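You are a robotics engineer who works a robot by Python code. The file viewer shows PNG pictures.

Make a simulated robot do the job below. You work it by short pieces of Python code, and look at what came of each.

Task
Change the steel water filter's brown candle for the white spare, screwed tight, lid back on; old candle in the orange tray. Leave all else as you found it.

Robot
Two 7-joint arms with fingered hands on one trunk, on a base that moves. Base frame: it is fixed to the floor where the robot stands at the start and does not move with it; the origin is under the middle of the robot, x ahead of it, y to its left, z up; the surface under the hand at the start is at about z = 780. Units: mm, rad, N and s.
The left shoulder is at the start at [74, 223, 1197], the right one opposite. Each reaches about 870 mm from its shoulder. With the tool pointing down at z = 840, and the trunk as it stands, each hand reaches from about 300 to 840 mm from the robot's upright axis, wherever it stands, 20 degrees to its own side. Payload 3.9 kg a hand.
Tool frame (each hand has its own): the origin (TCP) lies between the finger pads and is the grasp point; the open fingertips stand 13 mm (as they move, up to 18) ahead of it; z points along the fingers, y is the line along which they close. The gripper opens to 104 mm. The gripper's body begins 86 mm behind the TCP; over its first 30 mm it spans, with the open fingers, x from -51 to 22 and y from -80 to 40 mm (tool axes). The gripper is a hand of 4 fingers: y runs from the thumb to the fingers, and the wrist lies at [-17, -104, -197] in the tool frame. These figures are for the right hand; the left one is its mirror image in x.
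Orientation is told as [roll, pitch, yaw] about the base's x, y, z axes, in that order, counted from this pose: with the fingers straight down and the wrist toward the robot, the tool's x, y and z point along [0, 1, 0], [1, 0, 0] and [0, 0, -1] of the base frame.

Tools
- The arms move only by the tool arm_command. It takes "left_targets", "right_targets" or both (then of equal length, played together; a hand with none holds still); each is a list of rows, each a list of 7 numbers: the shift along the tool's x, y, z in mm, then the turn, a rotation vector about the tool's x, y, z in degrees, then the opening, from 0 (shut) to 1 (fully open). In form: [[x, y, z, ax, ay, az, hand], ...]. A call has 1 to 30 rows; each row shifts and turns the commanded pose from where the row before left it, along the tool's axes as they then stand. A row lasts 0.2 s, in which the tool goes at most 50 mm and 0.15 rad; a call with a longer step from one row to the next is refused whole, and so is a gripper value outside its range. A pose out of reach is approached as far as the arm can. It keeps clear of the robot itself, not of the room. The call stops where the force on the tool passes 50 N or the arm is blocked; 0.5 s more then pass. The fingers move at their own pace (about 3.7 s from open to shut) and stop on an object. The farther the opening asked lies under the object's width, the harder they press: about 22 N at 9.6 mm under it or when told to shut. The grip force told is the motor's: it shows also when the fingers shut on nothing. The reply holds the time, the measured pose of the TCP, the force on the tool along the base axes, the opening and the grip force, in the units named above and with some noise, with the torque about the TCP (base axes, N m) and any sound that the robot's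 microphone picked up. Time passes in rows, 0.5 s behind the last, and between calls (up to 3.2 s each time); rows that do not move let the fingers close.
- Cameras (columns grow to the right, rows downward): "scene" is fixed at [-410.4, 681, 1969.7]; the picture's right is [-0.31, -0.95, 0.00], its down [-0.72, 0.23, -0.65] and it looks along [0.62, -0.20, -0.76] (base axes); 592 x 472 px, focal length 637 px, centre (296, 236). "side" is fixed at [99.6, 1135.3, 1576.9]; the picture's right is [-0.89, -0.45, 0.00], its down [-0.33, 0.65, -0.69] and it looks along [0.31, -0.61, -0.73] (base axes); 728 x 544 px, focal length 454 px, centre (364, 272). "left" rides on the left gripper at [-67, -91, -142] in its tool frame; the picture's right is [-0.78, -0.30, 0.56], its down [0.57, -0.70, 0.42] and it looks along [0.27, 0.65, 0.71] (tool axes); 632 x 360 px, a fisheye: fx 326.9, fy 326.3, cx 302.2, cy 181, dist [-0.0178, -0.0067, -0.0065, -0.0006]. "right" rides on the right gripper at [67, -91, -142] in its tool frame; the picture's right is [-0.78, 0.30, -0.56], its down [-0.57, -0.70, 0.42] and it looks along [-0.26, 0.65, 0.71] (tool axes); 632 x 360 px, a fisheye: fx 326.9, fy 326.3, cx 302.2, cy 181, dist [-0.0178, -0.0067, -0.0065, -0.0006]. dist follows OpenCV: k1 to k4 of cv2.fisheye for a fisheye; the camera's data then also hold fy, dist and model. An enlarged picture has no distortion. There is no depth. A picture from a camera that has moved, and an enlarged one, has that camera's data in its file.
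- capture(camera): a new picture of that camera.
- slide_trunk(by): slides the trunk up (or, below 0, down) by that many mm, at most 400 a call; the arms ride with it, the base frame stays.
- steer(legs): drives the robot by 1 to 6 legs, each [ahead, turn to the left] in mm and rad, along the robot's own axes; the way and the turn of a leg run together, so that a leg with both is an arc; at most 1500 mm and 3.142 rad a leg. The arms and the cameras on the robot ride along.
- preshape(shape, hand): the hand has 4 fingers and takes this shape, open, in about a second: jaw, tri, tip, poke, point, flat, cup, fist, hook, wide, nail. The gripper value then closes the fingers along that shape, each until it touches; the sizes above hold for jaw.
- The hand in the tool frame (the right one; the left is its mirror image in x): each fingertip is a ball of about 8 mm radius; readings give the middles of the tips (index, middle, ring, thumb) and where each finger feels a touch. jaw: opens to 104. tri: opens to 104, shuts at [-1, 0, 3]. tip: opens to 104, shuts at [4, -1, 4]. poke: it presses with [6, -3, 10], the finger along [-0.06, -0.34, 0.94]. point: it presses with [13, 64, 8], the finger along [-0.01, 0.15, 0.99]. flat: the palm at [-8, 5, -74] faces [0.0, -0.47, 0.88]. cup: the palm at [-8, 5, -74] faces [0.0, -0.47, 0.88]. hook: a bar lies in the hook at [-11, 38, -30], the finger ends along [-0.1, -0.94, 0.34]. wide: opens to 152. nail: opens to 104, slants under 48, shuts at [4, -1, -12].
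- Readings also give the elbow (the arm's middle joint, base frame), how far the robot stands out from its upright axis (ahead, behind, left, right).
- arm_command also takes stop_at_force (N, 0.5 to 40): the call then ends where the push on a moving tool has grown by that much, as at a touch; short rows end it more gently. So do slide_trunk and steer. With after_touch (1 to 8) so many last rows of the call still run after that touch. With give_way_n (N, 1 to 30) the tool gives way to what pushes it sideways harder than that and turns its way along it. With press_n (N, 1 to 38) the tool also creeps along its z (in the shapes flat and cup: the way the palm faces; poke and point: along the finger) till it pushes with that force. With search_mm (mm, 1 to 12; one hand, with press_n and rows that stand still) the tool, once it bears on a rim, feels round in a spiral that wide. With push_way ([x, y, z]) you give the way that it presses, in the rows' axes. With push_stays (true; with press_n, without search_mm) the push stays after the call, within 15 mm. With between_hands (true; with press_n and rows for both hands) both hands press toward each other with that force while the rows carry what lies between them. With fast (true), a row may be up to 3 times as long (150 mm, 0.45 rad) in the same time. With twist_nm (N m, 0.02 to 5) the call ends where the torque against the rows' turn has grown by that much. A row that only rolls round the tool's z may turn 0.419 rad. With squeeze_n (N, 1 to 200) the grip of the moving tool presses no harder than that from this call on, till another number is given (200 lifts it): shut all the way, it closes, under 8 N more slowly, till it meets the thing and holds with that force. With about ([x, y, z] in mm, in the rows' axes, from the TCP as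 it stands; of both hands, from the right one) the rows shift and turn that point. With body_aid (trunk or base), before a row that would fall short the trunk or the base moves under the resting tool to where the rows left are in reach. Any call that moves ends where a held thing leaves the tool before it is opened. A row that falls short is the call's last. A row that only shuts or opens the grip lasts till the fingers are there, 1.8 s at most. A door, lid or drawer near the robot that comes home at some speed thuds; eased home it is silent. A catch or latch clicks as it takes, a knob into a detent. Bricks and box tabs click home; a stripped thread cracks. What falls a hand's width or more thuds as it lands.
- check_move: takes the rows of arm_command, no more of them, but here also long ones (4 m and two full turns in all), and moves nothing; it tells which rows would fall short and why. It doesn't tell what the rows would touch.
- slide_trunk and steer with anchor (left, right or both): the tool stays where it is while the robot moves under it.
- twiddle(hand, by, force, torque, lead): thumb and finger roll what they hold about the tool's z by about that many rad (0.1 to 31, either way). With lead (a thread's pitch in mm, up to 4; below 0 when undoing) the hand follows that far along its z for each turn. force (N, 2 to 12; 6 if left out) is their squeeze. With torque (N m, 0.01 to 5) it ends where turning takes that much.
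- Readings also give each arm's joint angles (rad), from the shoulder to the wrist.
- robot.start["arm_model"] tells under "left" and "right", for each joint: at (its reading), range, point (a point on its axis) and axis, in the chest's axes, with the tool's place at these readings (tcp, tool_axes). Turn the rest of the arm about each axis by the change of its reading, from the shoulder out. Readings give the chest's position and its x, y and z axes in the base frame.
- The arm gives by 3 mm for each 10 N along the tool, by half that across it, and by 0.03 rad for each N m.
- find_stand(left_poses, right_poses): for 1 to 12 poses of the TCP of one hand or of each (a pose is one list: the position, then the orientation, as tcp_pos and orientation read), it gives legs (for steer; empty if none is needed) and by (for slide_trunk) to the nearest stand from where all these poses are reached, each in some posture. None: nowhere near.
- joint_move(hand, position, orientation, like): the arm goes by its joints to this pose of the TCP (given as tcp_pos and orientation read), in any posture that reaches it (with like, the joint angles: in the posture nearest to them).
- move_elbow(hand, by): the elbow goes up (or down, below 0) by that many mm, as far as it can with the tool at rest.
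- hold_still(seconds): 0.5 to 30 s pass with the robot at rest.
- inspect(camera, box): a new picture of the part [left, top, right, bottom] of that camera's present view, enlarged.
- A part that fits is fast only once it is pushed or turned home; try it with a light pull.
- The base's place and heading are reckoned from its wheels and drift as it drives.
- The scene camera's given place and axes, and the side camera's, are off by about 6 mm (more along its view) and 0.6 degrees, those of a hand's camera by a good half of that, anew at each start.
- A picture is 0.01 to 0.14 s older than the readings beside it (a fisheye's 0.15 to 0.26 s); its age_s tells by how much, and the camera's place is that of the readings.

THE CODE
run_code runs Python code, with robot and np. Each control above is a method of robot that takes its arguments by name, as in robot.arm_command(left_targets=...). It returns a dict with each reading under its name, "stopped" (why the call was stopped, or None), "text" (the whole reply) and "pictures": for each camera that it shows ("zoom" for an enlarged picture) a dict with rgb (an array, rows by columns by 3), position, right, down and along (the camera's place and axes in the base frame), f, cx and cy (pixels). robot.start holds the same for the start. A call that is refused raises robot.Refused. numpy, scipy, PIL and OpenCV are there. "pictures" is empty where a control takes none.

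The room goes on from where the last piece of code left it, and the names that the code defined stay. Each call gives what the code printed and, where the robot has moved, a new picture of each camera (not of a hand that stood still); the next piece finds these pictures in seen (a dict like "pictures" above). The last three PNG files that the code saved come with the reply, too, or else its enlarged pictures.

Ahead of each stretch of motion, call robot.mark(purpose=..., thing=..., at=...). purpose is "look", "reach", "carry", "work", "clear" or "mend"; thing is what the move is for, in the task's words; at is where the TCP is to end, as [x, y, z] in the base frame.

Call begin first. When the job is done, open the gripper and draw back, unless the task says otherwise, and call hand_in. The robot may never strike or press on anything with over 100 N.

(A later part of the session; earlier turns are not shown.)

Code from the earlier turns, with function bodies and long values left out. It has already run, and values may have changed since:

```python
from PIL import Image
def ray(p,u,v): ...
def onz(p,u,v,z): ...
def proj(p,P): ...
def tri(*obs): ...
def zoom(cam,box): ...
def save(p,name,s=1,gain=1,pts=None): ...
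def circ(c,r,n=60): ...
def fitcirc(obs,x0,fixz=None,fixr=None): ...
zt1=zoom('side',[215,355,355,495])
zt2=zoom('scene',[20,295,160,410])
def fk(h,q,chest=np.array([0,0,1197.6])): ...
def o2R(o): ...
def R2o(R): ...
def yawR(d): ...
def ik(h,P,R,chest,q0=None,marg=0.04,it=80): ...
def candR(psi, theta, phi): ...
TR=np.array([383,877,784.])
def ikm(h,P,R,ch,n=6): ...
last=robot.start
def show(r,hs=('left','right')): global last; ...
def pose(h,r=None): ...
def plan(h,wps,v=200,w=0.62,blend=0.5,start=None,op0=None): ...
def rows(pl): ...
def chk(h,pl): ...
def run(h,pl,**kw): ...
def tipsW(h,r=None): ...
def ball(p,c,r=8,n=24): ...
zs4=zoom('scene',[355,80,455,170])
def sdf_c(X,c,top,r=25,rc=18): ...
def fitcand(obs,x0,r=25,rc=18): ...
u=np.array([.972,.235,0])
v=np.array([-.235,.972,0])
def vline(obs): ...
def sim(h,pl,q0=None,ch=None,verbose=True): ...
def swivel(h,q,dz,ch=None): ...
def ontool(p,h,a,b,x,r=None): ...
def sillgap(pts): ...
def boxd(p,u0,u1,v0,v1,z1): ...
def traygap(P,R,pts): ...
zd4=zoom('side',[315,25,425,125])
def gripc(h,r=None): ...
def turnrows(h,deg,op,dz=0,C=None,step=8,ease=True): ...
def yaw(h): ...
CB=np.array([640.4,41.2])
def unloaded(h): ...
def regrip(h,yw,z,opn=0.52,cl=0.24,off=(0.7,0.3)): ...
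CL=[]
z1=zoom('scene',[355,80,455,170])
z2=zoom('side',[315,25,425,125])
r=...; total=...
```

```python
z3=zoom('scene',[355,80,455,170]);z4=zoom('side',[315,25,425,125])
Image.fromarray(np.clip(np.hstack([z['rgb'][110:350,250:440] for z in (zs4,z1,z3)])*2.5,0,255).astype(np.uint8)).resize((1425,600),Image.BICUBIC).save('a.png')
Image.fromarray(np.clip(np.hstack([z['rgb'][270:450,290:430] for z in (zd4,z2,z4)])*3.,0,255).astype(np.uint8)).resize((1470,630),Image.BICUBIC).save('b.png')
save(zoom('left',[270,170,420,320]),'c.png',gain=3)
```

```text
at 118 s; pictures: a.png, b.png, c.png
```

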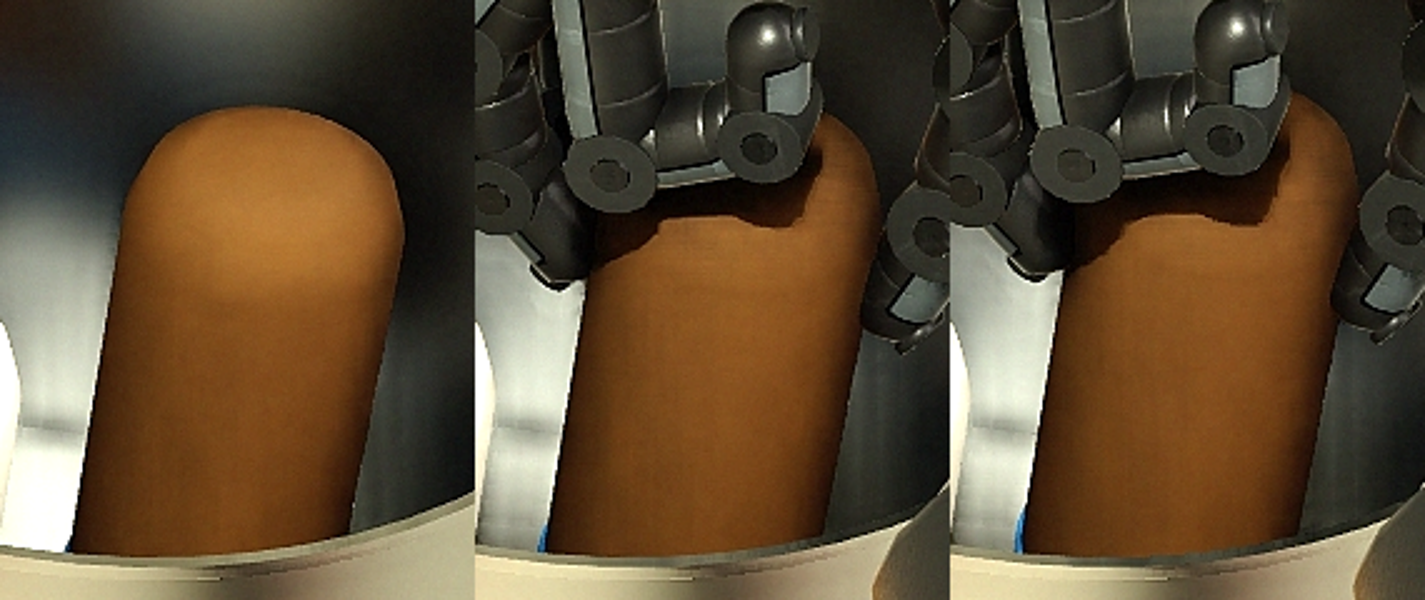

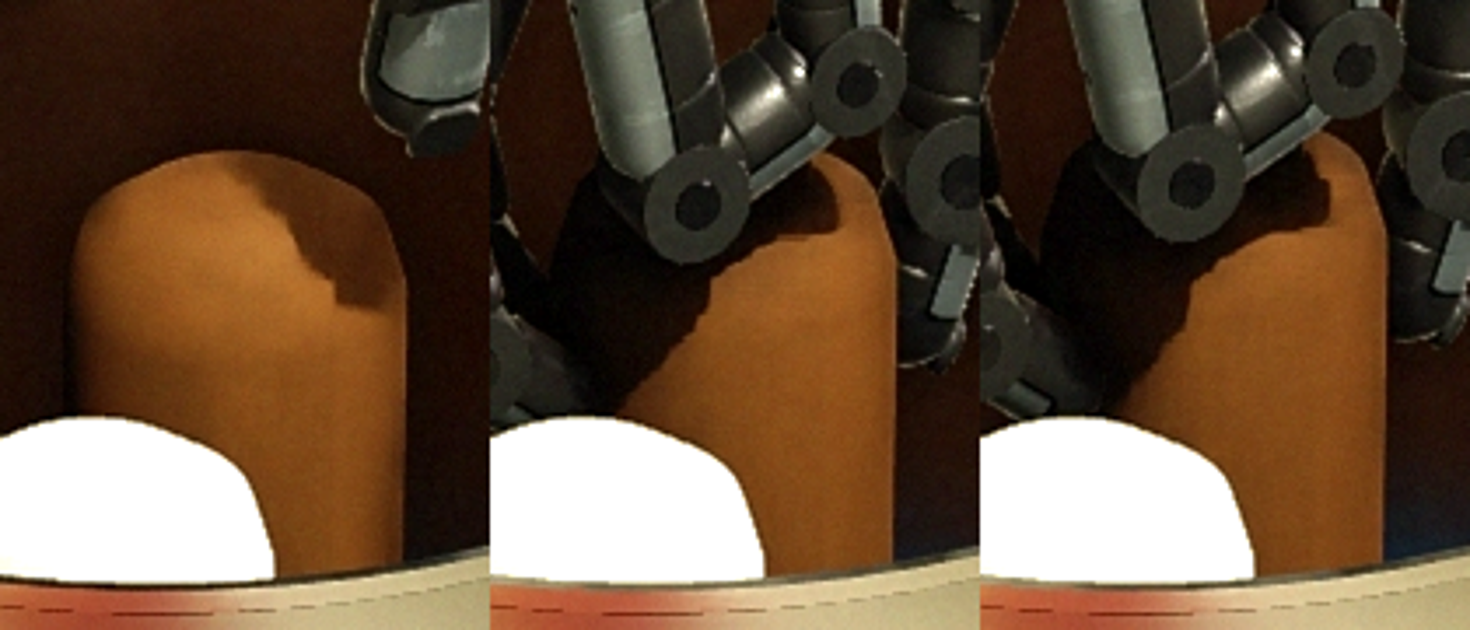

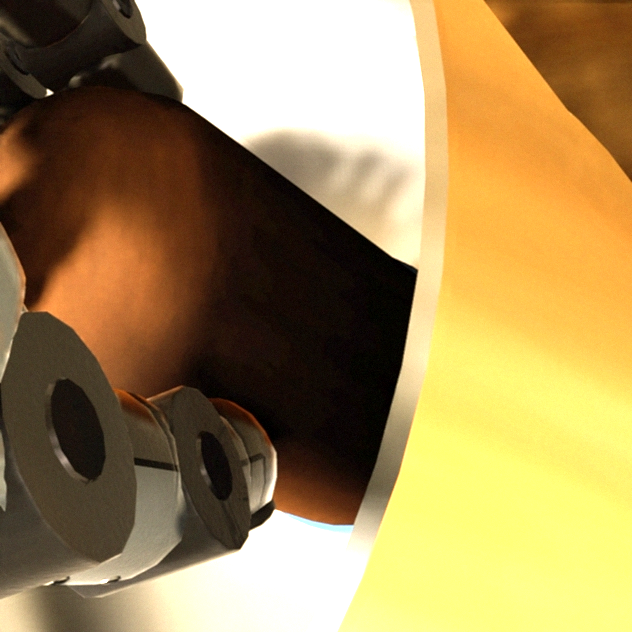

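```python
for k in range(5):
    r=regrip('left',-27,1003.5+total/360*3.0,off=(-0.3,0.5));CL.append(r)
    if r['stopped'] or np.linalg.norm(r['left_ft_force'])>7:break
    y0=yaw('left');z0=r['left_tcp_pos'][2]
    r=run('left',turnrows('left',46-y0,0.24,dz=0.8,C=gripc('left')[0][:2]*0.5+CB*0.5),press_n=5.5,push_way=[0,0,-1]);CL.append(r);total+=yaw('left')-y0;print('   ',gripc('left'),'TOTAL',total,'rise',r['left_tcp_pos'][2]-z0)
    if r['stopped'] or r['left_tcp_pos'][2]-z0>2.8 or r['left_ft_force'][2]>-2.6:break
```

```text
t 122.5 stopped None chest [108.4, -0.7, 1311.3] base [106.9, 1.3, 0.005] out [764.0, 235.0, 401.0, 300.0]
left pos [639.4, 42.1, 1010.0] ori [  0.2   0.  -26.9] F [0.1, -0.8, 0.3] T [0.02, -0.03, 0.04] w 38.5 ff 22.1
   tips [[-9.0, 28.5, 3.3], [11.3, 28.5, 4.6], [30.2, -6.8, -60.3], [-0.5, -29.6, 3.2]] q [0.393, 0.468, -0.672, 2.054, 0.358, -1.408, 0.483] elbow [313.7, 327.0, 1075.1]
   left_touch [[-8.1, 24.6, 3.7], [9.9, 23.3, 3.8], None, [-0.2, -23.6, 3.2]]
   left joints allow a turn about the tool's z of [2.967, -1.222]
   stops so far 1
   centre (array([ 640.1 ,   42.77, 1010.  ]), array([ 0.92,  0.32, 29.95]))
t 125.1 stopped None chest [108.9, -0.8, 1311.3] base [106.9, 1.3, 0.005] out [764.0, 235.0, 290.0, 300.0]
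left pos [639.5, 42.1, 1011.7] ori [ 0.2  0.  45.8] F [0.5, -1.3, -5.4] T [0.04, -0.04, -0.04] w 36.6 ff 22.2
   tips [[-9.0, 28.5, 3.3], [11.3, 28.5, 4.6], [30.1, -5.8, -64.2], [0.3, -30.3, 2.5]] q [0.475, 0.031, -0.731, 1.693, -0.335, -2.005, 1.463] elbow [331.8, 197.1, 1064.9]
   left_touch [[-7.4, 24.1, 4.4], [8.7, 23.2, 3.4], None, [-0.3, -23.5, 2.6]]
   left joints allow a turn about the tool's z of [4.189, 0.0]
   stops so far 1
    (array([ 638.74,   42.8 , 1011.7 ]), array([ 1.03, -0.03, 30.28])) TOTAL 946.3855388661913 rise 1.7000000000000455
t 129.6 stopped None chest [107.9, -0.3, 1311.8] base [106.9, 1.3, 0.005] out [764.0, 235.0, 400.0, 300.0]
left pos [639.9, 40.4, 1011.0] ori [  0.2   0.3 -27. ] F [-1.8, 0.5, 0.8] T [0.03, 0.01, 0.01] w 39.7 ff 21.8
   tips [[-9.0, 27.5, 3.5], [10.8, 28.3, 2.8], [29.8, -7.4, -60.1], [-0.4, -31.3, 3.0]] q [0.405, 0.466, -0.677, 2.047, 0.361, -1.414, 0.49] elbow [319.2, 325.0, 1079.1]
   left_touch [[-7.8, 21.8, 4.0], [9.4, 22.6, 2.8], None, [0.5, -25.1, 3.0]]
   left joints allow a turn about the tool's z of [2.967, -1.222]
   stops so far 1
   centre (array([ 639.79,   42.16, 1011.01]), array([ 1.52, -0.9 , 30.46]))
t 132.2 stopped None chest [108.7, -0.6, 1311.8] base [106.9, 1.3, 0.005] out [764.0, 235.0, 290.0, 300.0]
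left pos [642.4, 42.6, 1013.2] ori [ 0.2  0.5 46.1] F [-3.3, 0.2, -5.8] T [0.02, -0.01, 0.01] w 38.5 ff 21.8
   tips [[-9.0, 27.5, 3.5], [11.6, 27.4, 3.0], [29.7, -4.5, -65.4], [-0.4, -31.3, 3.0]] q [0.485, 0.031, -0.724, 1.686, -0.319, -2.011, 1.471] elbow [334.8, 200.5, 1066.5]
   left_touch [[-7.9, 21.7, 4.3], [8.9, 23.2, 3.9], None, [1.3, -25.7, 2.6]]
   left joints allow a turn about the tool's z of [4.189, 0.0]
   stops so far 1
    (array([ 640.99,   42.52, 1013.21]), array([ 0.96, -1.04, 30.29])) TOTAL 1019.4949535248843 rise 2.2000000000000455
t 137.1 stopped None chest [106.5, -1.7, 1312.4] base [106.9, 1.3, 0.005] out [763.0, 235.0, 402.0, 300.0]
left pos [638.0, 41.6, 1013.6] ori [ -0.1  -0.1 -26.9] F [-2.1, -0.1, 0.5] T [0.01, 0.01, 0.03] w 39.8 ff 21.9
   tips [[-9.0, 27.7, 3.9], [10.7, 28.5, 3.9], [29.4, -7.4, -59.7], [0.2, -30.2, 2.9]] q [0.403, 0.471, -0.677, 2.054, 0.365, -1.407, 0.496] elbow [323.5, 329.0, 1079.6]
   left_touch [[-7.8, 23.5, 4.2], [9.3, 22.2, 3.7], None, [0.8, -24.7, 3.1]]
   left joints allow a turn about the tool's z of [2.967, -1.222]
   stops so far 1
   centre (array([ 638.5,   43.1, 1013.6]), array([ 1.57, -0.23, 30.  ]))
t 139.8 stopped None chest [107.7, -1.1, 1312.3] base [107.0, 1.3, 0.005] out [764.0, 235.0, 290.0, 299.0]
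left pos [642.1, 39.4, 1015.2] ori [-0.1 -0.2 46. ] F [0.5, -0.2, -1.7] T [0.01, 0.03, -0.02] w 37.9 ff 21.5
   tips [[-8.6, 25.2, 4.0], [10.7, 28.5, 3.9], [29.3, -4.6, -64.6], [-0.6, -30.4, 3.4]] q [0.492, 0.031, -0.733, 1.686, -0.328, -2.012, 1.47] elbow [337.9, 201.6, 1065.0]
   left_touch [[-6.7, 22.7, 3.4], [9.7, 24.0, 4.2], None, [0.1, -23.5, 3.7]]
   left joints allow a turn about the tool's z of [4.189, 0.0]
   stops so far 1
    (array([ 638.4 ,   41.54, 1015.19]), array([ 4.15, -1.04, 29.72])) TOTAL 1092.317889286012 rise 1.6000000000000227
at 140 s; pictures: scene, side
```

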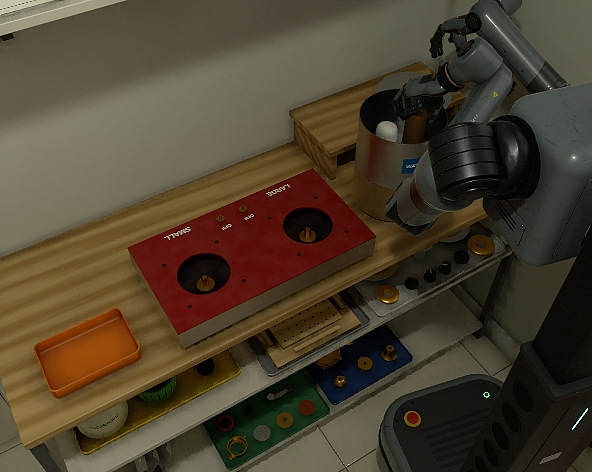

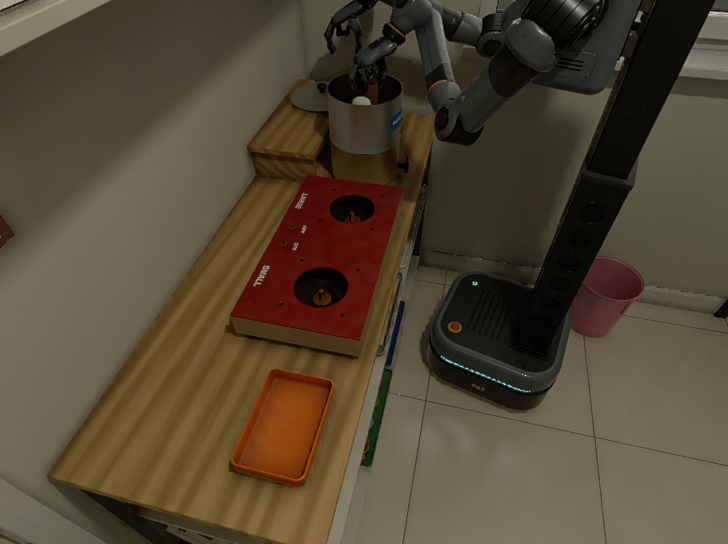

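```python
FREE=last
robot.mark(purpose='carry',thing="old brown candle",at=[385,845,860])
r=robot.arm_command(left_targets=[[0,0,-2,0,0,0,0.24]]*2+[[0,0,-4,0,0,0,0.24]]*3,stop_at_force=4);show(r,('left',));print(gripc('left'))
if not r['stopped']:
    pU=plan('left',[([639,42,1090],yawR(5),0.24,120),([636,52,1178],yawR(-5),0.24,150)])
    o=sim('left',pU);chk('left',pU)
```

```text
t 140.6 stopped None chest [107.8, -1.4, 1312.2] base [106.9, 1.3, 0.005] out [764.0, 235.0, 290.0, 300.0]
left pos [641.8, 40.0, 1018.1] ori [ 0.1 -0.2 45.6] F [0.0, 0.3, -1.2] T [-0.02, 0.02, -0.01] w 37.4 ff 22.0
   tips [[-8.7, 26.9, 4.1], [10.8, 28.6, 4.3], [29.3, -4.6, -64.6], [-0.6, -30.4, 3.4]] q [0.496, 0.03, -0.731, 1.686, -0.326, -2.016, 1.466] elbow [334.3, 197.7, 1066.1]
   left_touch [[-6.0, 21.0, 3.3], [9.9, 23.4, 3.4], None, [-0.1, -24.3, 3.0]]
   left hand out of reach, approached as far as the arm can row 3 (row 3: the arm would meet the other arm; short by 5.0 mm and 0.0 rad)
   left joints allow a turn about the tool's z of [4.189, 0.0]
   stops so far 1
(array([ 639.59,   41.37, 1018.1 ]), array([ 2.53, -0.56, 30.  ]))
[ 642.   40. 1018.] q [ 0.48  0.02 -0.72  1.69 -0.35 -2.01  1.44] e 0 elbow [ 333.  194. 1064.] v 110 wrist [ 557.  -23. 1214.]
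[ 642.   40. 1021.] q [ 0.48  0.02 -0.72  1.7  -0.35 -2.    1.42] e 0 elbow [ 333.  196. 1064.] v 112 wrist [ 555.  -21. 1217.]
[ 641.   40. 1027.] q [ 0.48  0.04 -0.72  1.74 -0.33 -1.99  1.37] e 0 elbow [ 334.  202. 1064.] v 118 wrist [ 551.  -15. 1224.]
[ 641.   41. 1038.] q [ 0.48  0.08 -0.72  1.8  -0.29 -1.96  1.28] e 0 elbow [ 335.  211. 1064.] v 126 wrist [ 545.   -5. 1235.]
[ 641.   41. 1050.] q [ 0.48  0.11 -0.71  1.87 -0.24 -1.94  1.19] e 0 elbow [ 336.  220. 1065.] v 135 wrist [ 540.    7. 1246.]
[ 640.   41. 1061.] q [ 0.48  0.14 -0.7   1.92 -0.19 -1.91  1.09] e 0 elbow [ 338.  229. 1066.] v 143 wrist [ 537.   19. 1258.]
[ 640.   42. 1073.] q [ 0.49  0.16 -0.68  1.97 -0.13 -1.89  1.  ] e 0 elbow [ 340.  237. 1068.] v 150 wrist [ 534.   31. 1269.]
[ 639.   42. 1086.] q [ 0.5   0.18 -0.65  2.02 -0.07 -1.88  0.91] e 0 elbow [ 344.  243. 1071.] v 155 wrist [ 533.   43. 1283.]
[ 638.   44. 1105.] q [ 0.52  0.19 -0.61  2.06 -0.   -1.89  0.83] e 0 elbow [ 351.  245. 1076.] v 155 wrist [ 533.   53. 1302.]
[ 638.   47. 1130.] q [ 0.56  0.19 -0.57  2.09  0.06 -1.93  0.76] e 0 elbow [ 362.  243. 1084.] v 151 wrist [ 533.   63. 1327.]
[ 637.   49. 1156.] q [ 0.61  0.19 -0.52  2.11  0.11 -1.98  0.71] e 0 elbow [ 375.  240. 1093.] v 146 wrist [ 533.   71. 1353.]
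[ 636.   51. 1172.] q [ 0.65  0.18 -0.49  2.12  0.15 -2.01  0.68] e 0 elbow [ 383.  238. 1099.] v 141 wrist [ 533.   76. 1369.]
[ 636.   52. 1178.] q [ 0.67  0.24 -0.5   2.13  0.22 -2.01  0.72] e 0 elbow [ 391.  252. 1108.] v 154 wrist [ 533.   78. 1374.]
12 rows: every row is in reach
left fingertips at the last pose, as now bent (base frame): [[662.0, 41.0, 1175.0], [665.0, 60.0, 1175.0], [634.0, 82.0, 1244.0], [606.0, 53.0, 1176.0]]
at 141 s; pictures: scene, side
```

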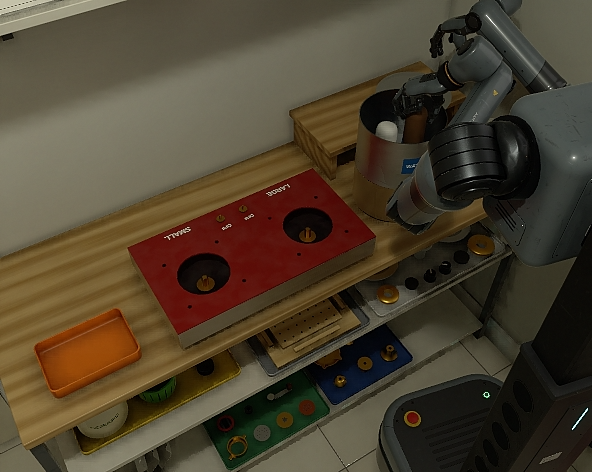

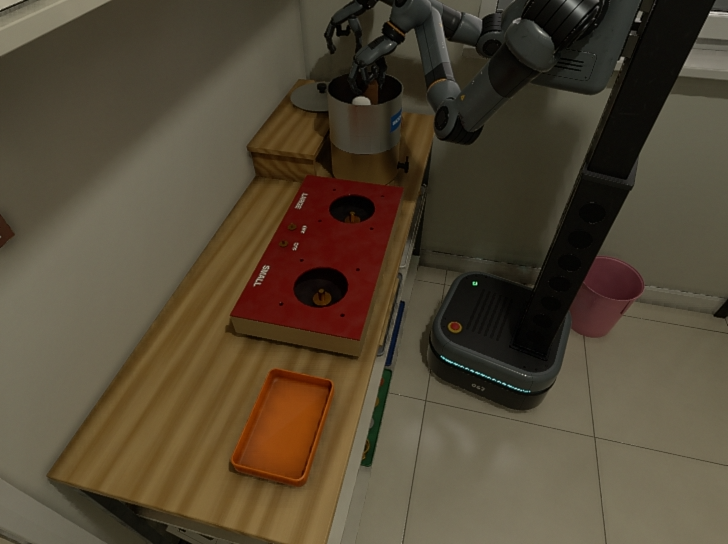

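```python
pU=plan('left',[([641,39.7,1040],yawR(25),0.24,120),([640,40,1100],yawR(-3),0.24,120)])
r=run('left',pU)
zk1=zoom('left',[310,220,450,350]);save(zk1,'a.png',gain=2.2,pts=circ([*CB,917],8,20));RK1=last
```

```text
t 142.9 stopped None chest [107.8, -1.4, 1312.8] base [106.9, 1.3, 0.005] out [764.0, 235.0, 341.0, 300.0]
left pos [641.6, 41.1, 1101.0] ori [ 0.1 -0.2 -2.9] F [-0.5, 0.5, -2.2] T [-0.03, 0.02, 0.0] w 37.7 ff 22.3
   tips [[-8.7, 26.9, 4.1], [10.8, 28.6, 4.3], [29.3, -4.6, -64.6], [1.0, -28.1, 2.5]] q [0.538, 0.284, -0.635, 2.079, 0.124, -1.819, 0.806] elbow [355.5, 269.0, 1083.4]
   left_touch [[-5.6, 23.0, 4.4], [10.0, 23.6, 3.9], None, [1.3, -24.2, 2.8]]
   left joints allow a turn about the tool's z of [4.189, -0.349]
   stops so far 1
at 143 s; pictures: scene, left, side, a.png
```

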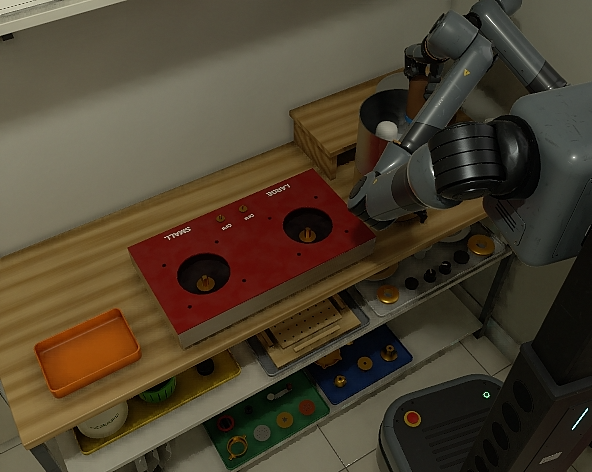

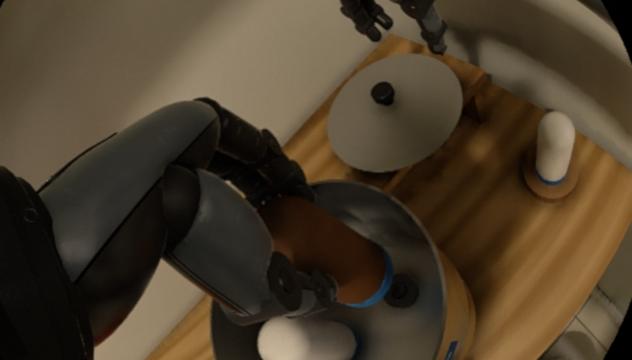

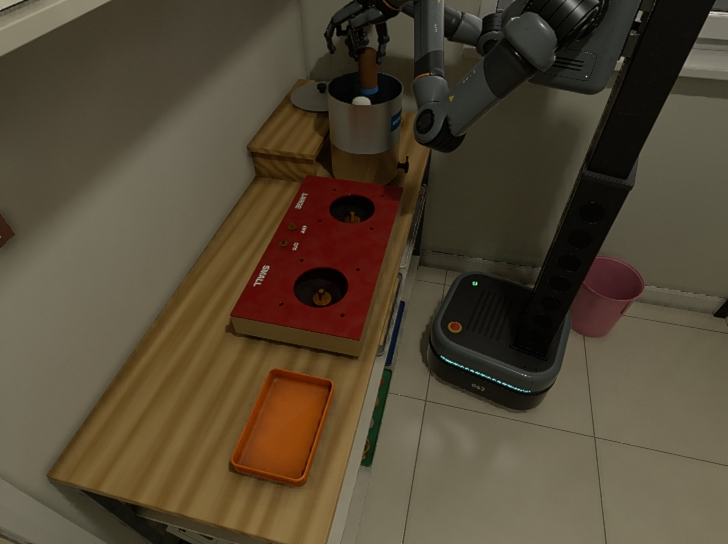

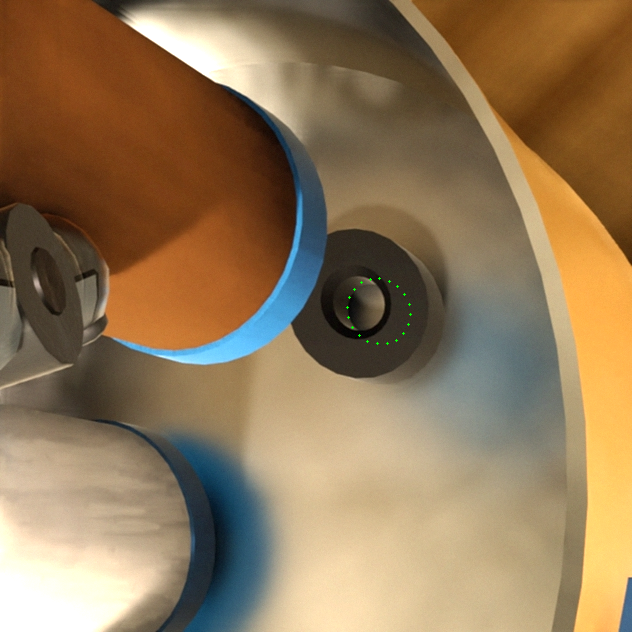

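```python
SK1=dict(seen)
ch=np.array(last['chest position']);res=[]
for psi in (90,97,103):
  for th in (12,18,25,32):
    for phi in (95,110,125,140):
        R=candR(psi,th,phi);d=np.array([np.cos(np.radians(psi)),np.sin(np.radians(psi)),0])
        B=TR+d*45+[0,0,26*np.cos(np.radians(th))];P=B-R[:,2]*85
        pl=plan('left',[([636,52,1172],yawR(-3),0.24),([560,300,1165],candR(psi,80,92),None),(P+[0,-30,100],R,None),(P,R,None)],v=400,w=1.5)
        o=sim('left',pl,verbose=False);q,e,pts=o[-1]
        print(psi,th,phi,'P',P.round(),'err',round(max(x[1] for x in o)),'gap',round(traygap(P,R,pts)),q,pts[3].round())
```

```text
90 12 95 P [383. 839. 827.] err 0 gap -19 [ 0.04  0.4   1.01  0.67 -0.45  0.37 -0.94] [ 205.  357. 1057.]
90 12 110 P [383. 839. 827.] err 0 gap -12 [-0.07  0.43  0.8   0.78 -0.46  0.15 -0.92] [ 178.  363. 1059.]
90 12 125 P [383. 839. 827.] err 0 gap -13 [-0.19  0.56  0.5   0.86 -0.38 -0.07 -0.87] [ 148.  386. 1075.]
90 12 140 P [383. 839. 827.] err 0 gap -14 [-0.26  0.75  0.17  0.92 -0.14 -0.29 -0.92] [ 133.  421. 1106.]
90 18 95 P [383. 841. 835.] err 0 gap 1 [-0.11  0.45  0.73  0.84 -0.16  0.18 -0.87] [ 166.  367. 1061.]
90 18 110 P [383. 841. 835.] err 0 gap 1 [-0.22  0.56  0.52  0.93 -0.03 -0.02 -0.95] [ 139.  387. 1077.]
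90 18 125 P [383. 841. 835.] err 0 gap 0 [-0.29  0.69  0.32  0.99  0.11 -0.2  -1.04] [ 124.  413. 1100.]
90 18 140 P [383. 841. 835.] err 0 gap 0 [-0.3   0.83  0.15  1.03  0.27 -0.38 -1.18] [ 125.  436. 1124.]
90 25 95 P [383. 845. 843.] err 0 gap 20 [-0.24  0.57  0.53  0.99  0.24  0.   -0.94] [ 132.  390. 1080.]
90 25 110 P [383. 845. 843.] err 0 gap 12 [-0.31  0.69  0.4   1.05  0.43 -0.17 -1.13] [ 118.  412. 1101.]
90 25 125 P [383. 845. 843.] err 0 gap 6 [-0.33  0.79  0.3   1.08  0.56 -0.34 -1.31] [ 118.  432. 1121.]
90 25 140 P [383. 845. 843.] err 0 gap 2 [-0.3   0.88  0.21  1.07  0.64 -0.5  -1.48] [ 128.  447. 1136.]
90 32 95 P [383. 850. 851.] err 0 gap 22 [-0.3   0.67  0.48  1.08  0.65 -0.16 -1.12] [ 118.  411. 1100.]
90 32 110 P [383. 850. 851.] err 0 gap 26 [-0.31  0.75  0.45  1.09  0.81 -0.34 -1.41] [ 118.  427. 1116.]
90 32 125 P [383. 850. 851.] err 0 gap 18 [-0.29  0.82  0.4   1.07  0.86 -0.51 -1.59] [ 128.  441. 1128.]
90 32 140 P [383. 850. 851.] err 0 gap 14 [-0.25  0.9   0.32  1.03  0.88 -0.66 -1.73] [ 143.  453. 1141.]
97 12 95 P [388. 839. 827.] err 0 gap -25 [ 0.31  0.36  1.62  0.61 -1.08  0.44 -0.92] [ 269.  348. 1066.]
97 12 110 P [388. 839. 827.] err 0 gap -17 [ 0.2   0.34  1.37  0.7  -1.24  0.23 -0.72] [ 245.  343. 1057.]
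97 12 125 P [388. 839. 827.] err 0 gap -16 [-0.17  0.62  0.41  0.77 -0.88 -0.15 -0.21] [ 154.  399. 1084.]
97 12 140 P [388. 839. 827.] err 0 gap -17 [-0.23  0.85 -0.03  0.88 -0.21 -0.39 -0.57] [ 146.  437. 1121.]
97 18 95 P [387. 841. 835.] err 0 gap -4 [ 0.16  0.34  1.28  0.73 -0.98  0.26 -0.6 ] [ 235.  344. 1055.]
97 18 110 P [387. 841. 835.] err 0 gap -1 [-0.1   0.48  0.7   0.82 -0.7  -0.03 -0.46] [ 169.  373. 1065.]
97 18 125 P [387. 841. 835.] err 0 gap -1 [-0.25  0.73  0.23  0.92 -0.23 -0.26 -0.57] [ 136.  419. 1103.]
97 18 140 P [387. 841. 835.] err 0 gap -2 [-0.26  0.89  0.01  0.98  0.15 -0.44 -0.86] [ 139.  446. 1132.]
97 25 95 P [387. 845. 843.] err 0 gap 0 [-0.09  0.46  0.75  0.87 -0.46  0.   -0.47] [ 171.  369. 1063.]
97 25 110 P [387. 845. 843.] err 0 gap 13 [-0.24  0.65  0.4   0.97 -0.06 -0.19 -0.64] [ 135.  406. 1092.]
97 25 125 P [387. 845. 843.] err 0 gap 7 [-0.3   0.82  0.2   1.03  0.27 -0.35 -0.88] [ 128.  437. 1124.]
97 25 140 P [387. 845. 843.] err 0 gap 3 [-0.27  0.93  0.08  1.03  0.51 -0.52 -1.16] [ 139.  455. 1144.]
97 32 95 P [386. 850. 851.] err 0 gap 4 [-0.22  0.61  0.52  0.99  0.05 -0.16 -0.6 ] [ 139.  399. 1085.]
97 32 110 P [386. 850. 851.] err 0 gap 27 [-0.29  0.76  0.35  1.05  0.41 -0.31 -0.89] [ 125.  428. 1114.]
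97 32 125 P [386. 850. 851.] err 0 gap 19 [-0.29  0.88  0.26  1.06  0.66 -0.46 -1.19] [ 131.  448. 1136.]
97 32 140 P [386. 850. 851.] err 0 gap 14 [-0.23  0.95  0.19  1.01  0.79 -0.63 -1.44] [ 149.  460. 1149.]
103 12 95 P [392. 840. 827.] err 0 gap -34 [-0.15  0.81 -0.02  0.55 -1.59 -0.52  1.42] [ 166.  432. 1113.]
103 12 110 P [392. 840. 827.] err 0 gap -19 [-0.19  0.81  0.02  0.66 -1.32 -0.36  0.91] [ 155.  433. 1114.]
103 12 125 P [392. 840. 827.] err 0 gap -17 [-0.19  0.83 -0.05  0.76 -0.68 -0.37  0.15] [ 155.  435. 1117.]
103 12 140 P [392. 840. 827.] err 0 gap -17 [-0.16  0.93 -0.23  0.84 -0.13 -0.49 -0.39] [ 164.  450. 1134.]
103 18 95 P [391. 842. 835.] err 0 gap -19 [-0.21  0.75  0.27  0.68 -1.71 -0.33  1.34] [ 147.  424. 1106.]
103 18 110 P [391. 842. 835.] err 0 gap -7 [-0.18  0.64  0.43  0.75 -1.21 -0.17  0.43] [ 154.  405. 1089.]
103 18 125 P [391. 842. 835.] err 0 gap -2 [-0.23  0.83  0.04  0.88 -0.31 -0.36 -0.22] [ 145.  436. 1119.]
103 18 140 P [391. 842. 835.] err 0 gap -2 [-0.2   0.95 -0.14  0.94  0.13 -0.51 -0.64] [ 156.  456. 1142.]
103 25 95 P [390. 846. 843.] err 0 gap -19 [ 0.07  0.39  1.1   0.78 -1.26  0.07 -0.  ] [ 212.  356. 1057.]
103 25 110 P [390. 846. 843.] err 0 gap -2 [-0.22  0.7   0.31  0.9  -0.38 -0.25 -0.19] [ 142.  415. 1098.]
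103 25 125 P [390. 846. 843.] err 0 gap 9 [-0.26  0.88  0.07  0.98  0.12 -0.4  -0.56] [ 138.  446. 1132.]
103 25 140 P [390. 846. 843.] err 0 gap 4 [-0.22  0.99 -0.04  0.99  0.45 -0.55 -0.93] [ 153.  462. 1152.]
103 32 95 P [389. 851. 851.] err 0 gap -6 [-0.18  0.6   0.52  0.91 -0.39 -0.18 -0.14] [ 152.  398. 1083.]
103 32 110 P [389. 851. 851.] err 0 gap 19 [-0.27  0.79  0.26  1.    0.14 -0.33 -0.49] [ 133.  432. 1118.]
103 32 125 P [389. 851. 851.] err 0 gap 21 [-0.27  0.93  0.13  1.02  0.51 -0.46 -0.86] [ 138.  456. 1145.]
103 32 140 P [389. 851. 851.] err 0 gap 15 [-0.2   1.    0.06  0.98  0.74 -0.62 -1.21] [ 158.  467. 1158.]
at 143 s; pictures: none, as the robot has not moved
```

```python
psi,th,phi=92,23,99
RT=candR(psi,th,phi);d=np.array([np.cos(np.radians(psi)),np.sin(np.radians(psi)),0])
B=TR+d*52+[0,0,26*np.cos(np.radians(th))];PT=B-RT[:,2]*82;print(PT)
pC=plan('left',[([637,48,1172],yawR(-3),0.24,150),([570,290,1165],candR(88,78,92),None,240),(PT+[0,-40,130],RT,None,240),(PT+[0,0,45],RT,None,130)],blend=0.6)
o=sim('left',pC,verbose=False)
for (P,R,_),(q,e,pts) in zip(pC,o):print(P.round(),'tip',(P+R[:,2]*100).round(),q,round(e),pts[3].round(),round(traygap(P,R,pts)))
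chk('left',pC)
```

```text
[383.82 853.53 839.97]
[ 642.   41. 1101.] tip [ 642.   41. 1001.] [ 0.54  0.29 -0.63  2.08  0.13 -1.82  0.8 ] 0 [ 356.  270. 1084.] 167
[ 641.   42. 1106.] tip [ 642.   42. 1006.] [ 0.55  0.28 -0.62  2.09  0.13 -1.83  0.8 ] 0 [ 359.  269. 1085.] 168
[ 640.   43. 1121.] tip [ 641.   43. 1021.] [ 0.57  0.28 -0.6   2.1   0.15 -1.87  0.79] 0 [ 366.  266. 1090.] 170
[ 638.   48. 1143.] tip [ 638.   48. 1043.] [ 0.61  0.27 -0.57  2.12  0.18 -1.93  0.78] 0 [ 375.  263. 1097.] 175
[ 632.   66. 1161.] tip [ 632.   68. 1061.] [ 0.62  0.29 -0.52  2.16  0.2  -1.99  0.75] 0 [ 379.  268. 1101.] 178
[ 623.   98. 1169.] tip [ 623.  102. 1069.] [ 0.62  0.42 -0.49  2.25  0.32 -2.01  0.77] 0 [ 378.  305. 1112.] 187
[ 611.  142. 1169.] tip [ 611.  150. 1070.] [ 0.55  0.55 -0.43  2.34  0.4  -2.    0.75] 0 [ 361.  345. 1117.] 194
[ 599.  187. 1168.] tip [ 599.  199. 1069.] [ 0.46  0.62 -0.33  2.41  0.44 -1.99  0.67] 0 [ 335.  370. 1114.] 195
[ 586.  232. 1166.] tip [ 587.  248. 1068.] [ 0.35  0.69 -0.21  2.46  0.48 -1.97  0.58] 0 [ 305.  392. 1112.] 201
[ 573.  276. 1162.] tip [ 573.  297. 1064.] [ 0.23  0.74 -0.08  2.5   0.5  -1.93  0.47] 0 [ 272.  410. 1111.] 211
[ 559.  320. 1152.] tip [ 559.  346. 1056.] [ 0.11  0.74  0.03  2.51  0.48 -1.88  0.34] 0 [ 237.  417. 1105.] 221
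[ 544.  362. 1138.] tip [ 544.  395. 1044.] [-0.    0.66  0.12  2.51  0.39 -1.85  0.15] 0 [ 206.  403. 1087.] 226
[ 530.  404. 1123.] tip [ 529.  444. 1031.] [-0.13  0.65  0.2   2.51  0.35 -1.75  0.03] 0 [ 169.  403. 1086.] 236
[ 515.  445. 1107.] tip [ 514.  493. 1019.] [-0.26  0.65  0.28  2.49  0.33 -1.63 -0.07] 0 [ 132.  402. 1090.] 227
[ 500.  487. 1092.] tip [ 498.  541. 1007.] [-0.37  0.63  0.34  2.45  0.3  -1.5  -0.17] 0 [ 100.  398. 1095.] 210
[ 485.  529. 1076.] tip [483. 589. 996.] [-0.46  0.61  0.39  2.4   0.28 -1.37 -0.26] 0 [  74.  393. 1100.] 194
[ 470.  571. 1060.] tip [468. 637. 985.] [-0.53  0.6   0.44  2.32  0.25 -1.23 -0.34] 0 [  54.  387. 1106.] 178
[ 455.  613. 1045.] tip [453. 684. 975.] [-0.57  0.58  0.47  2.24  0.22 -1.09 -0.41] 0 [  40.  382. 1110.] 161
[ 440.  654. 1029.] tip [438. 731. 965.] [-0.6   0.57  0.49  2.13  0.19 -0.95 -0.46] 0 [  32.  379. 1113.] 145
[ 426.  696. 1014.] tip [423. 778. 956.] [-0.61  0.57  0.51  2.01  0.16 -0.8  -0.51] 0 [  29.  379. 1114.] 129
[411. 738. 998.] tip [408. 824. 947.] [-0.6   0.57  0.53  1.87  0.12 -0.65 -0.56] 0 [  33.  380. 1113.] 113
[397. 777. 982.] tip [394. 866. 937.] [-0.56  0.58  0.54  1.71  0.08 -0.51 -0.6 ] 0 [  42.  382. 1109.] 107
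[388. 806. 963.] tip [385. 897. 922.] [-0.51  0.58  0.55  1.56  0.05 -0.39 -0.63] 0 [  55.  385. 1104.] 99
[384. 826. 942.] tip [381. 918. 903.] [-0.45  0.58  0.55  1.42  0.03 -0.29 -0.66] 0 [  71.  388. 1098.] 78
[384. 837. 920.] tip [381. 929. 880.] [-0.4   0.58  0.55  1.3   0.02 -0.22 -0.68] 0 [  88.  390. 1092.] 56
[384. 846. 901.] tip [381. 938. 862.] [-0.34  0.59  0.54  1.19  0.02 -0.16 -0.7 ] 0 [ 103.  392. 1089.] 40
[384. 852. 889.] tip [381. 944. 850.] [-0.31  0.59  0.54  1.12  0.02 -0.12 -0.72] 0 [ 113.  394. 1088.] 31
[384. 854. 885.] tip [381. 946. 846.] [-0.3   0.6   0.54  1.09  0.02 -0.1  -0.73] 0 [ 117.  395. 1087.] 28
27 rows: every row is in reach
left fingertips at the last pose, as now bent (base frame): [[406.0, 851.0, 868.0], [411.0, 858.0, 886.0], [383.0, 803.0, 935.0], [352.0, 855.0, 886.0]]
at 143 s; pictures: scene, side
```

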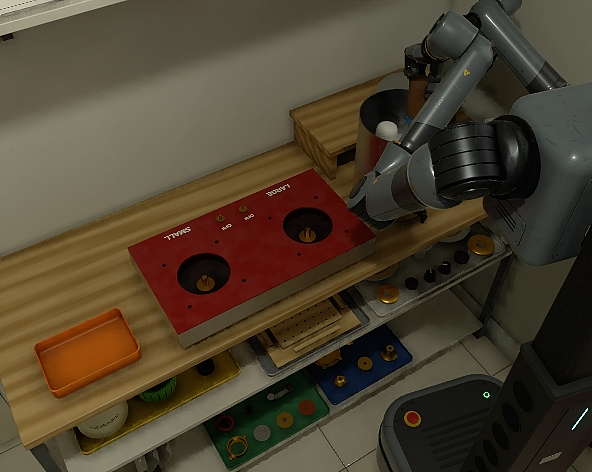

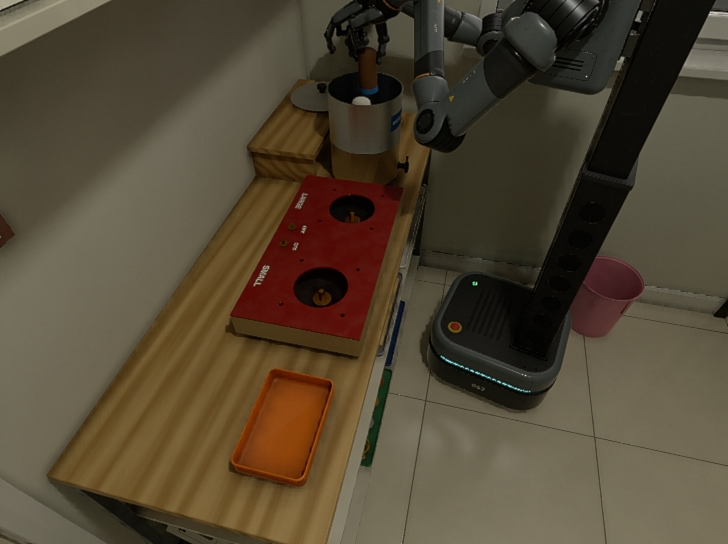

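```python
robot.mark(purpose='carry',thing="old brown candle",at=PT.round().tolist())
pC=plan('left',[([638,46,1174],yawR(-3),0.24,150),([620,280,1165],candR(88,78,92),None,240),([545,520,1075],candR(90,52,95),None,240),(PT+[0,-40,130],RT,None,240),(PT+[0,0,45],RT,None,130)],blend=0.6)
o=sim('left',pC,verbose=False);print(len(pC),max(x[0][3] for x in o),max(x[1] for x in o),min(traygap(a[0],a[1],b[2]) for a,b in zip(pC,o)))
r=run('left',pC)
zt4=zoom('side',[215,300,395,495]); zt5=zoom('scene',[15,260,215,420])
```

```text
28 2.3584332376200745 0.19483636436802446 28.47098543661238
t 148.8 stopped None chest [107.5, -0.7, 1312.7] base [106.9, 1.3, 0.005] out [764.0, 235.0, 873.0, 299.0]
left pos [380.6, 852.0, 880.9] ori [66.3  8.  -1.7] F [-0.2, 0.1, -2.5] T [-0.08, 0.01, 0.02] w 37.8 ff 21.4
   tips [[-8.7, 26.9, 4.1], [10.8, 28.6, 4.3], [29.3, -4.6, -64.6], [-0.2, -30.7, 3.2]] q [-0.311, 0.606, 0.517, 1.058, -0.154, -0.061, -0.52] elbow [112.3, 398.0, 1086.8]
   left_touch [[-5.1, 22.6, 4.4], [9.7, 24.0, 4.0], None, [0.8, -24.7, 2.8]]
   left joints allow a turn about the tool's z of [2.443, -1.745]
   stops so far 1
at 149 s; pictures: scene, left, side, 132_zoom.png, 133_zoom.png
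```

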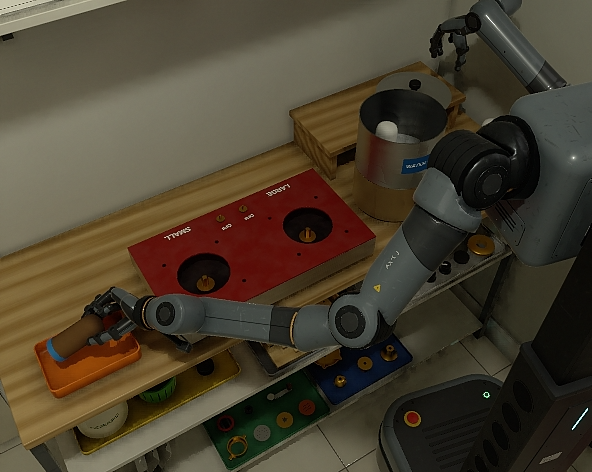

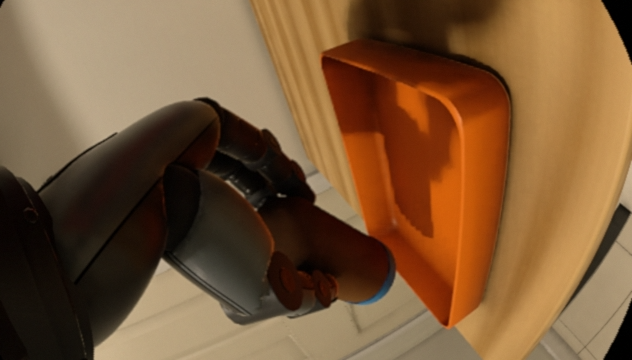

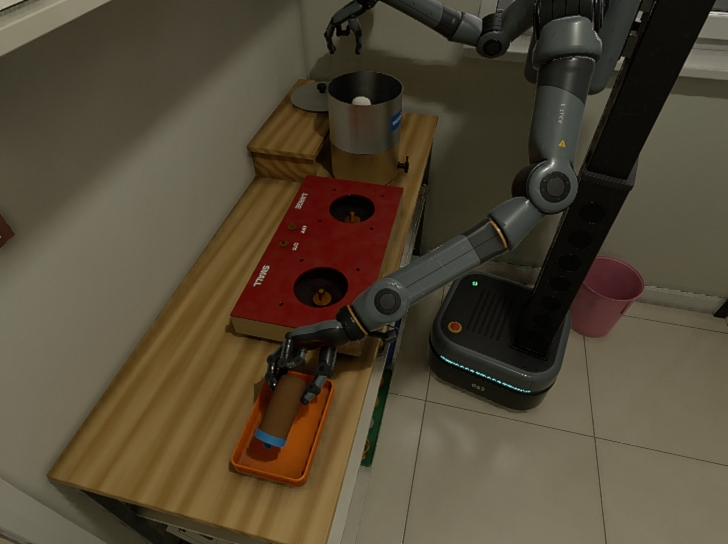

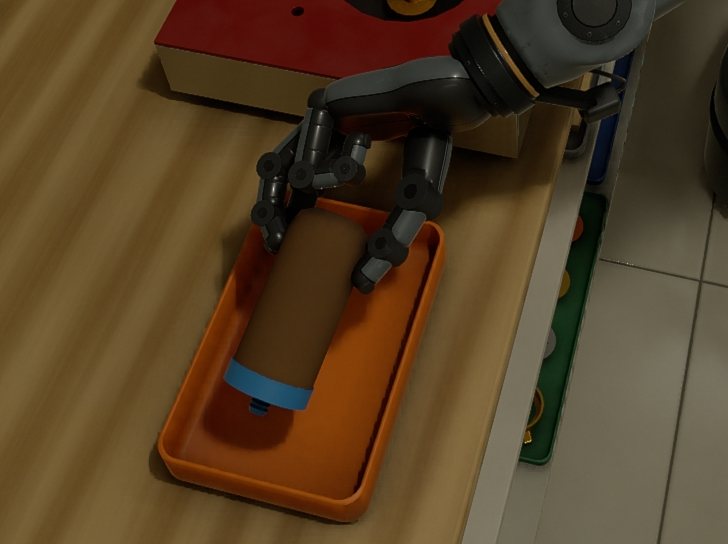

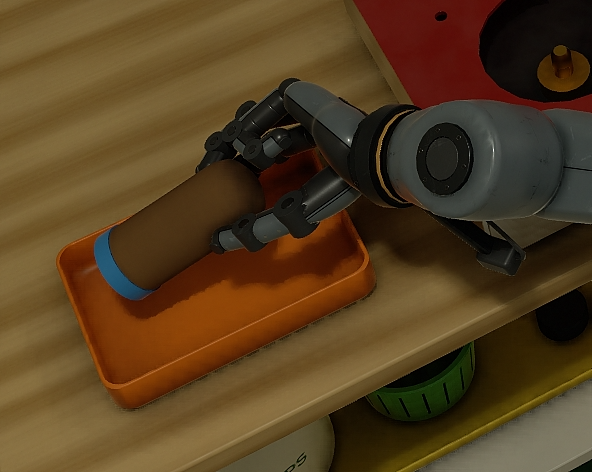

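```python
L=seen['left']
for a,b,c in [((315,55),(415,56),(322,55)),((548,101),(497,226),(455,105)),((428,485),(140,396),(447,327))]:
    X,e=tri((zt1,*a),(zt2,*b),(L,*c));print(X,e,'uv',X@u,X@v, tri((zt1,*a),(L,*c))[0])
P,R=pose('left')
def tcirc(P,R,c,r,n=30): return circ(c,r,n)@R.T+P
zt6=zoom('side',[225,380,335,490]);save(zt6,'a.png',gain=2,pts=np.vstack([tcirc(P,R,[2,0,70],26),tcirc(P,R,[2,0,82],26),tcirc(P,R,[2,0,96],5,10)]+[ball(zt6,t) for t in tipsW('left')]))
zt7=zoom('left',[310,200,470,350]);save(zt7,'b.png',gain=2,pts=np.vstack([tcirc(P,R,[2,0,70],26),tcirc(P,R,[2,0,82],26)]))
X=P+R@[2,0,96];print('stem tip',X,X@u,X@v);X=P+R@[2,0,82];print('cap',X,X@u,X@v,'tcp',P@u,P@v)
```

```text
[463.35 801.61 814.09] [3.5, 5.2, 1.8] uv 638.7579389867961 670.2806544931547 [465.89 800.23 814.59]
[347.27 774.43 814.93] [5.1, 7.4, 2.5] uv 519.5328916359845 671.1356927670772 [349.24 771.44 816.85]
[306.11 952.84 813.88] [5.0, 6.9, 3.5] uv 521.4560987181229 854.2212310066819 [308.2  948.03 815.13]
stem tip [378.17 940.81 844.49] 588.6712178183244 825.6023651928606
cap [378.56 927.98 850.06] 586.0387860815629 813.0328851302107 tcp 570.1632 738.703
at 149 s; pictures: a.png, b.png
```

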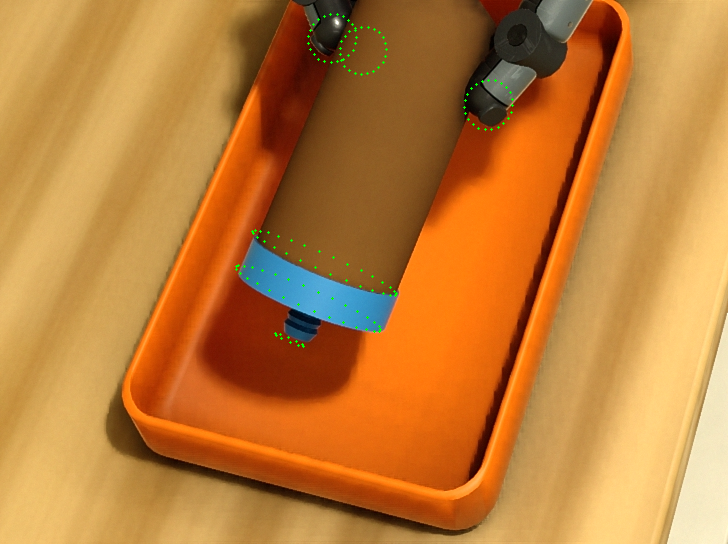

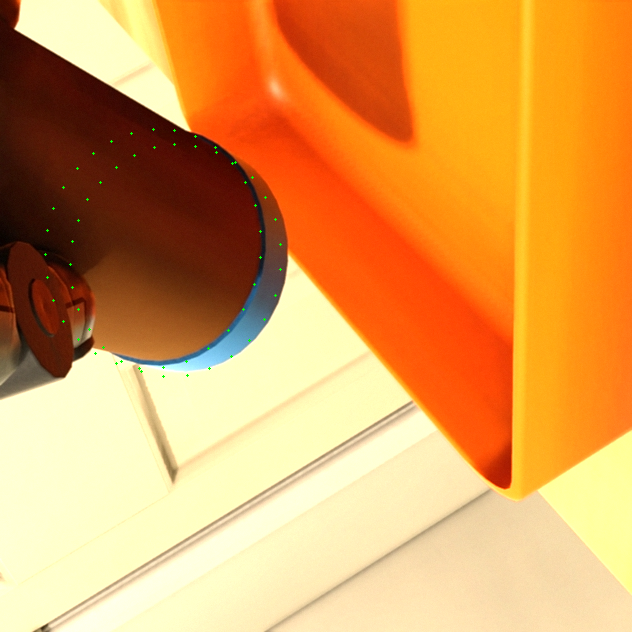

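```python
P,R=pose('left')
n=12;pl=[(P+(np.array([0,3,-50.]))*k/n,R,0.24) for k in range(n+1)]
r=run('left',pl,stop_at_force=2.0)
zt4=zoom('side',[215,300,395,495])
```

```text
t 151.8 stopped stopped in row 12 (left hand): the force on the tool changed by as much as was asked; the commanded pose now lies on the row's line, as far along as the tool got chest [107.3, -1.0, 1312.7] base [106.9, 1.3, 0.005] out [764.0, 235.0, 875.0, 299.0]
left pos [380.7, 854.7, 836.9] ori [66.6  8.1 -1.5] F [-0.2, 2.2, -0.1] T [0.05, 0.0, -0.02] w 37.3 ff 21.9
   tips [[-8.7, 26.9, 4.1], [10.8, 28.6, 4.3], [29.3, -4.6, -64.6], [1.2, -30.3, 2.6]] q [-0.159, 0.564, 0.586, 0.819, -0.192, 0.079, -0.641] elbow [156.8, 391.0, 1076.2]
   left_touch [[-6.1, 22.4, 3.5], [10.3, 23.6, 4.2], None, [1.2, -23.6, 2.3]]
   left joints allow a turn about the tool's z of [0.698, -0.873]
   stops so far 1
   stopped in row 12 (left hand) the force on the tool changed by as much as was asked; the commanded pose now lies on the row's line, as far along as the tool got
at 152 s; pictures: scene, left, side, 138_zoom.png
```

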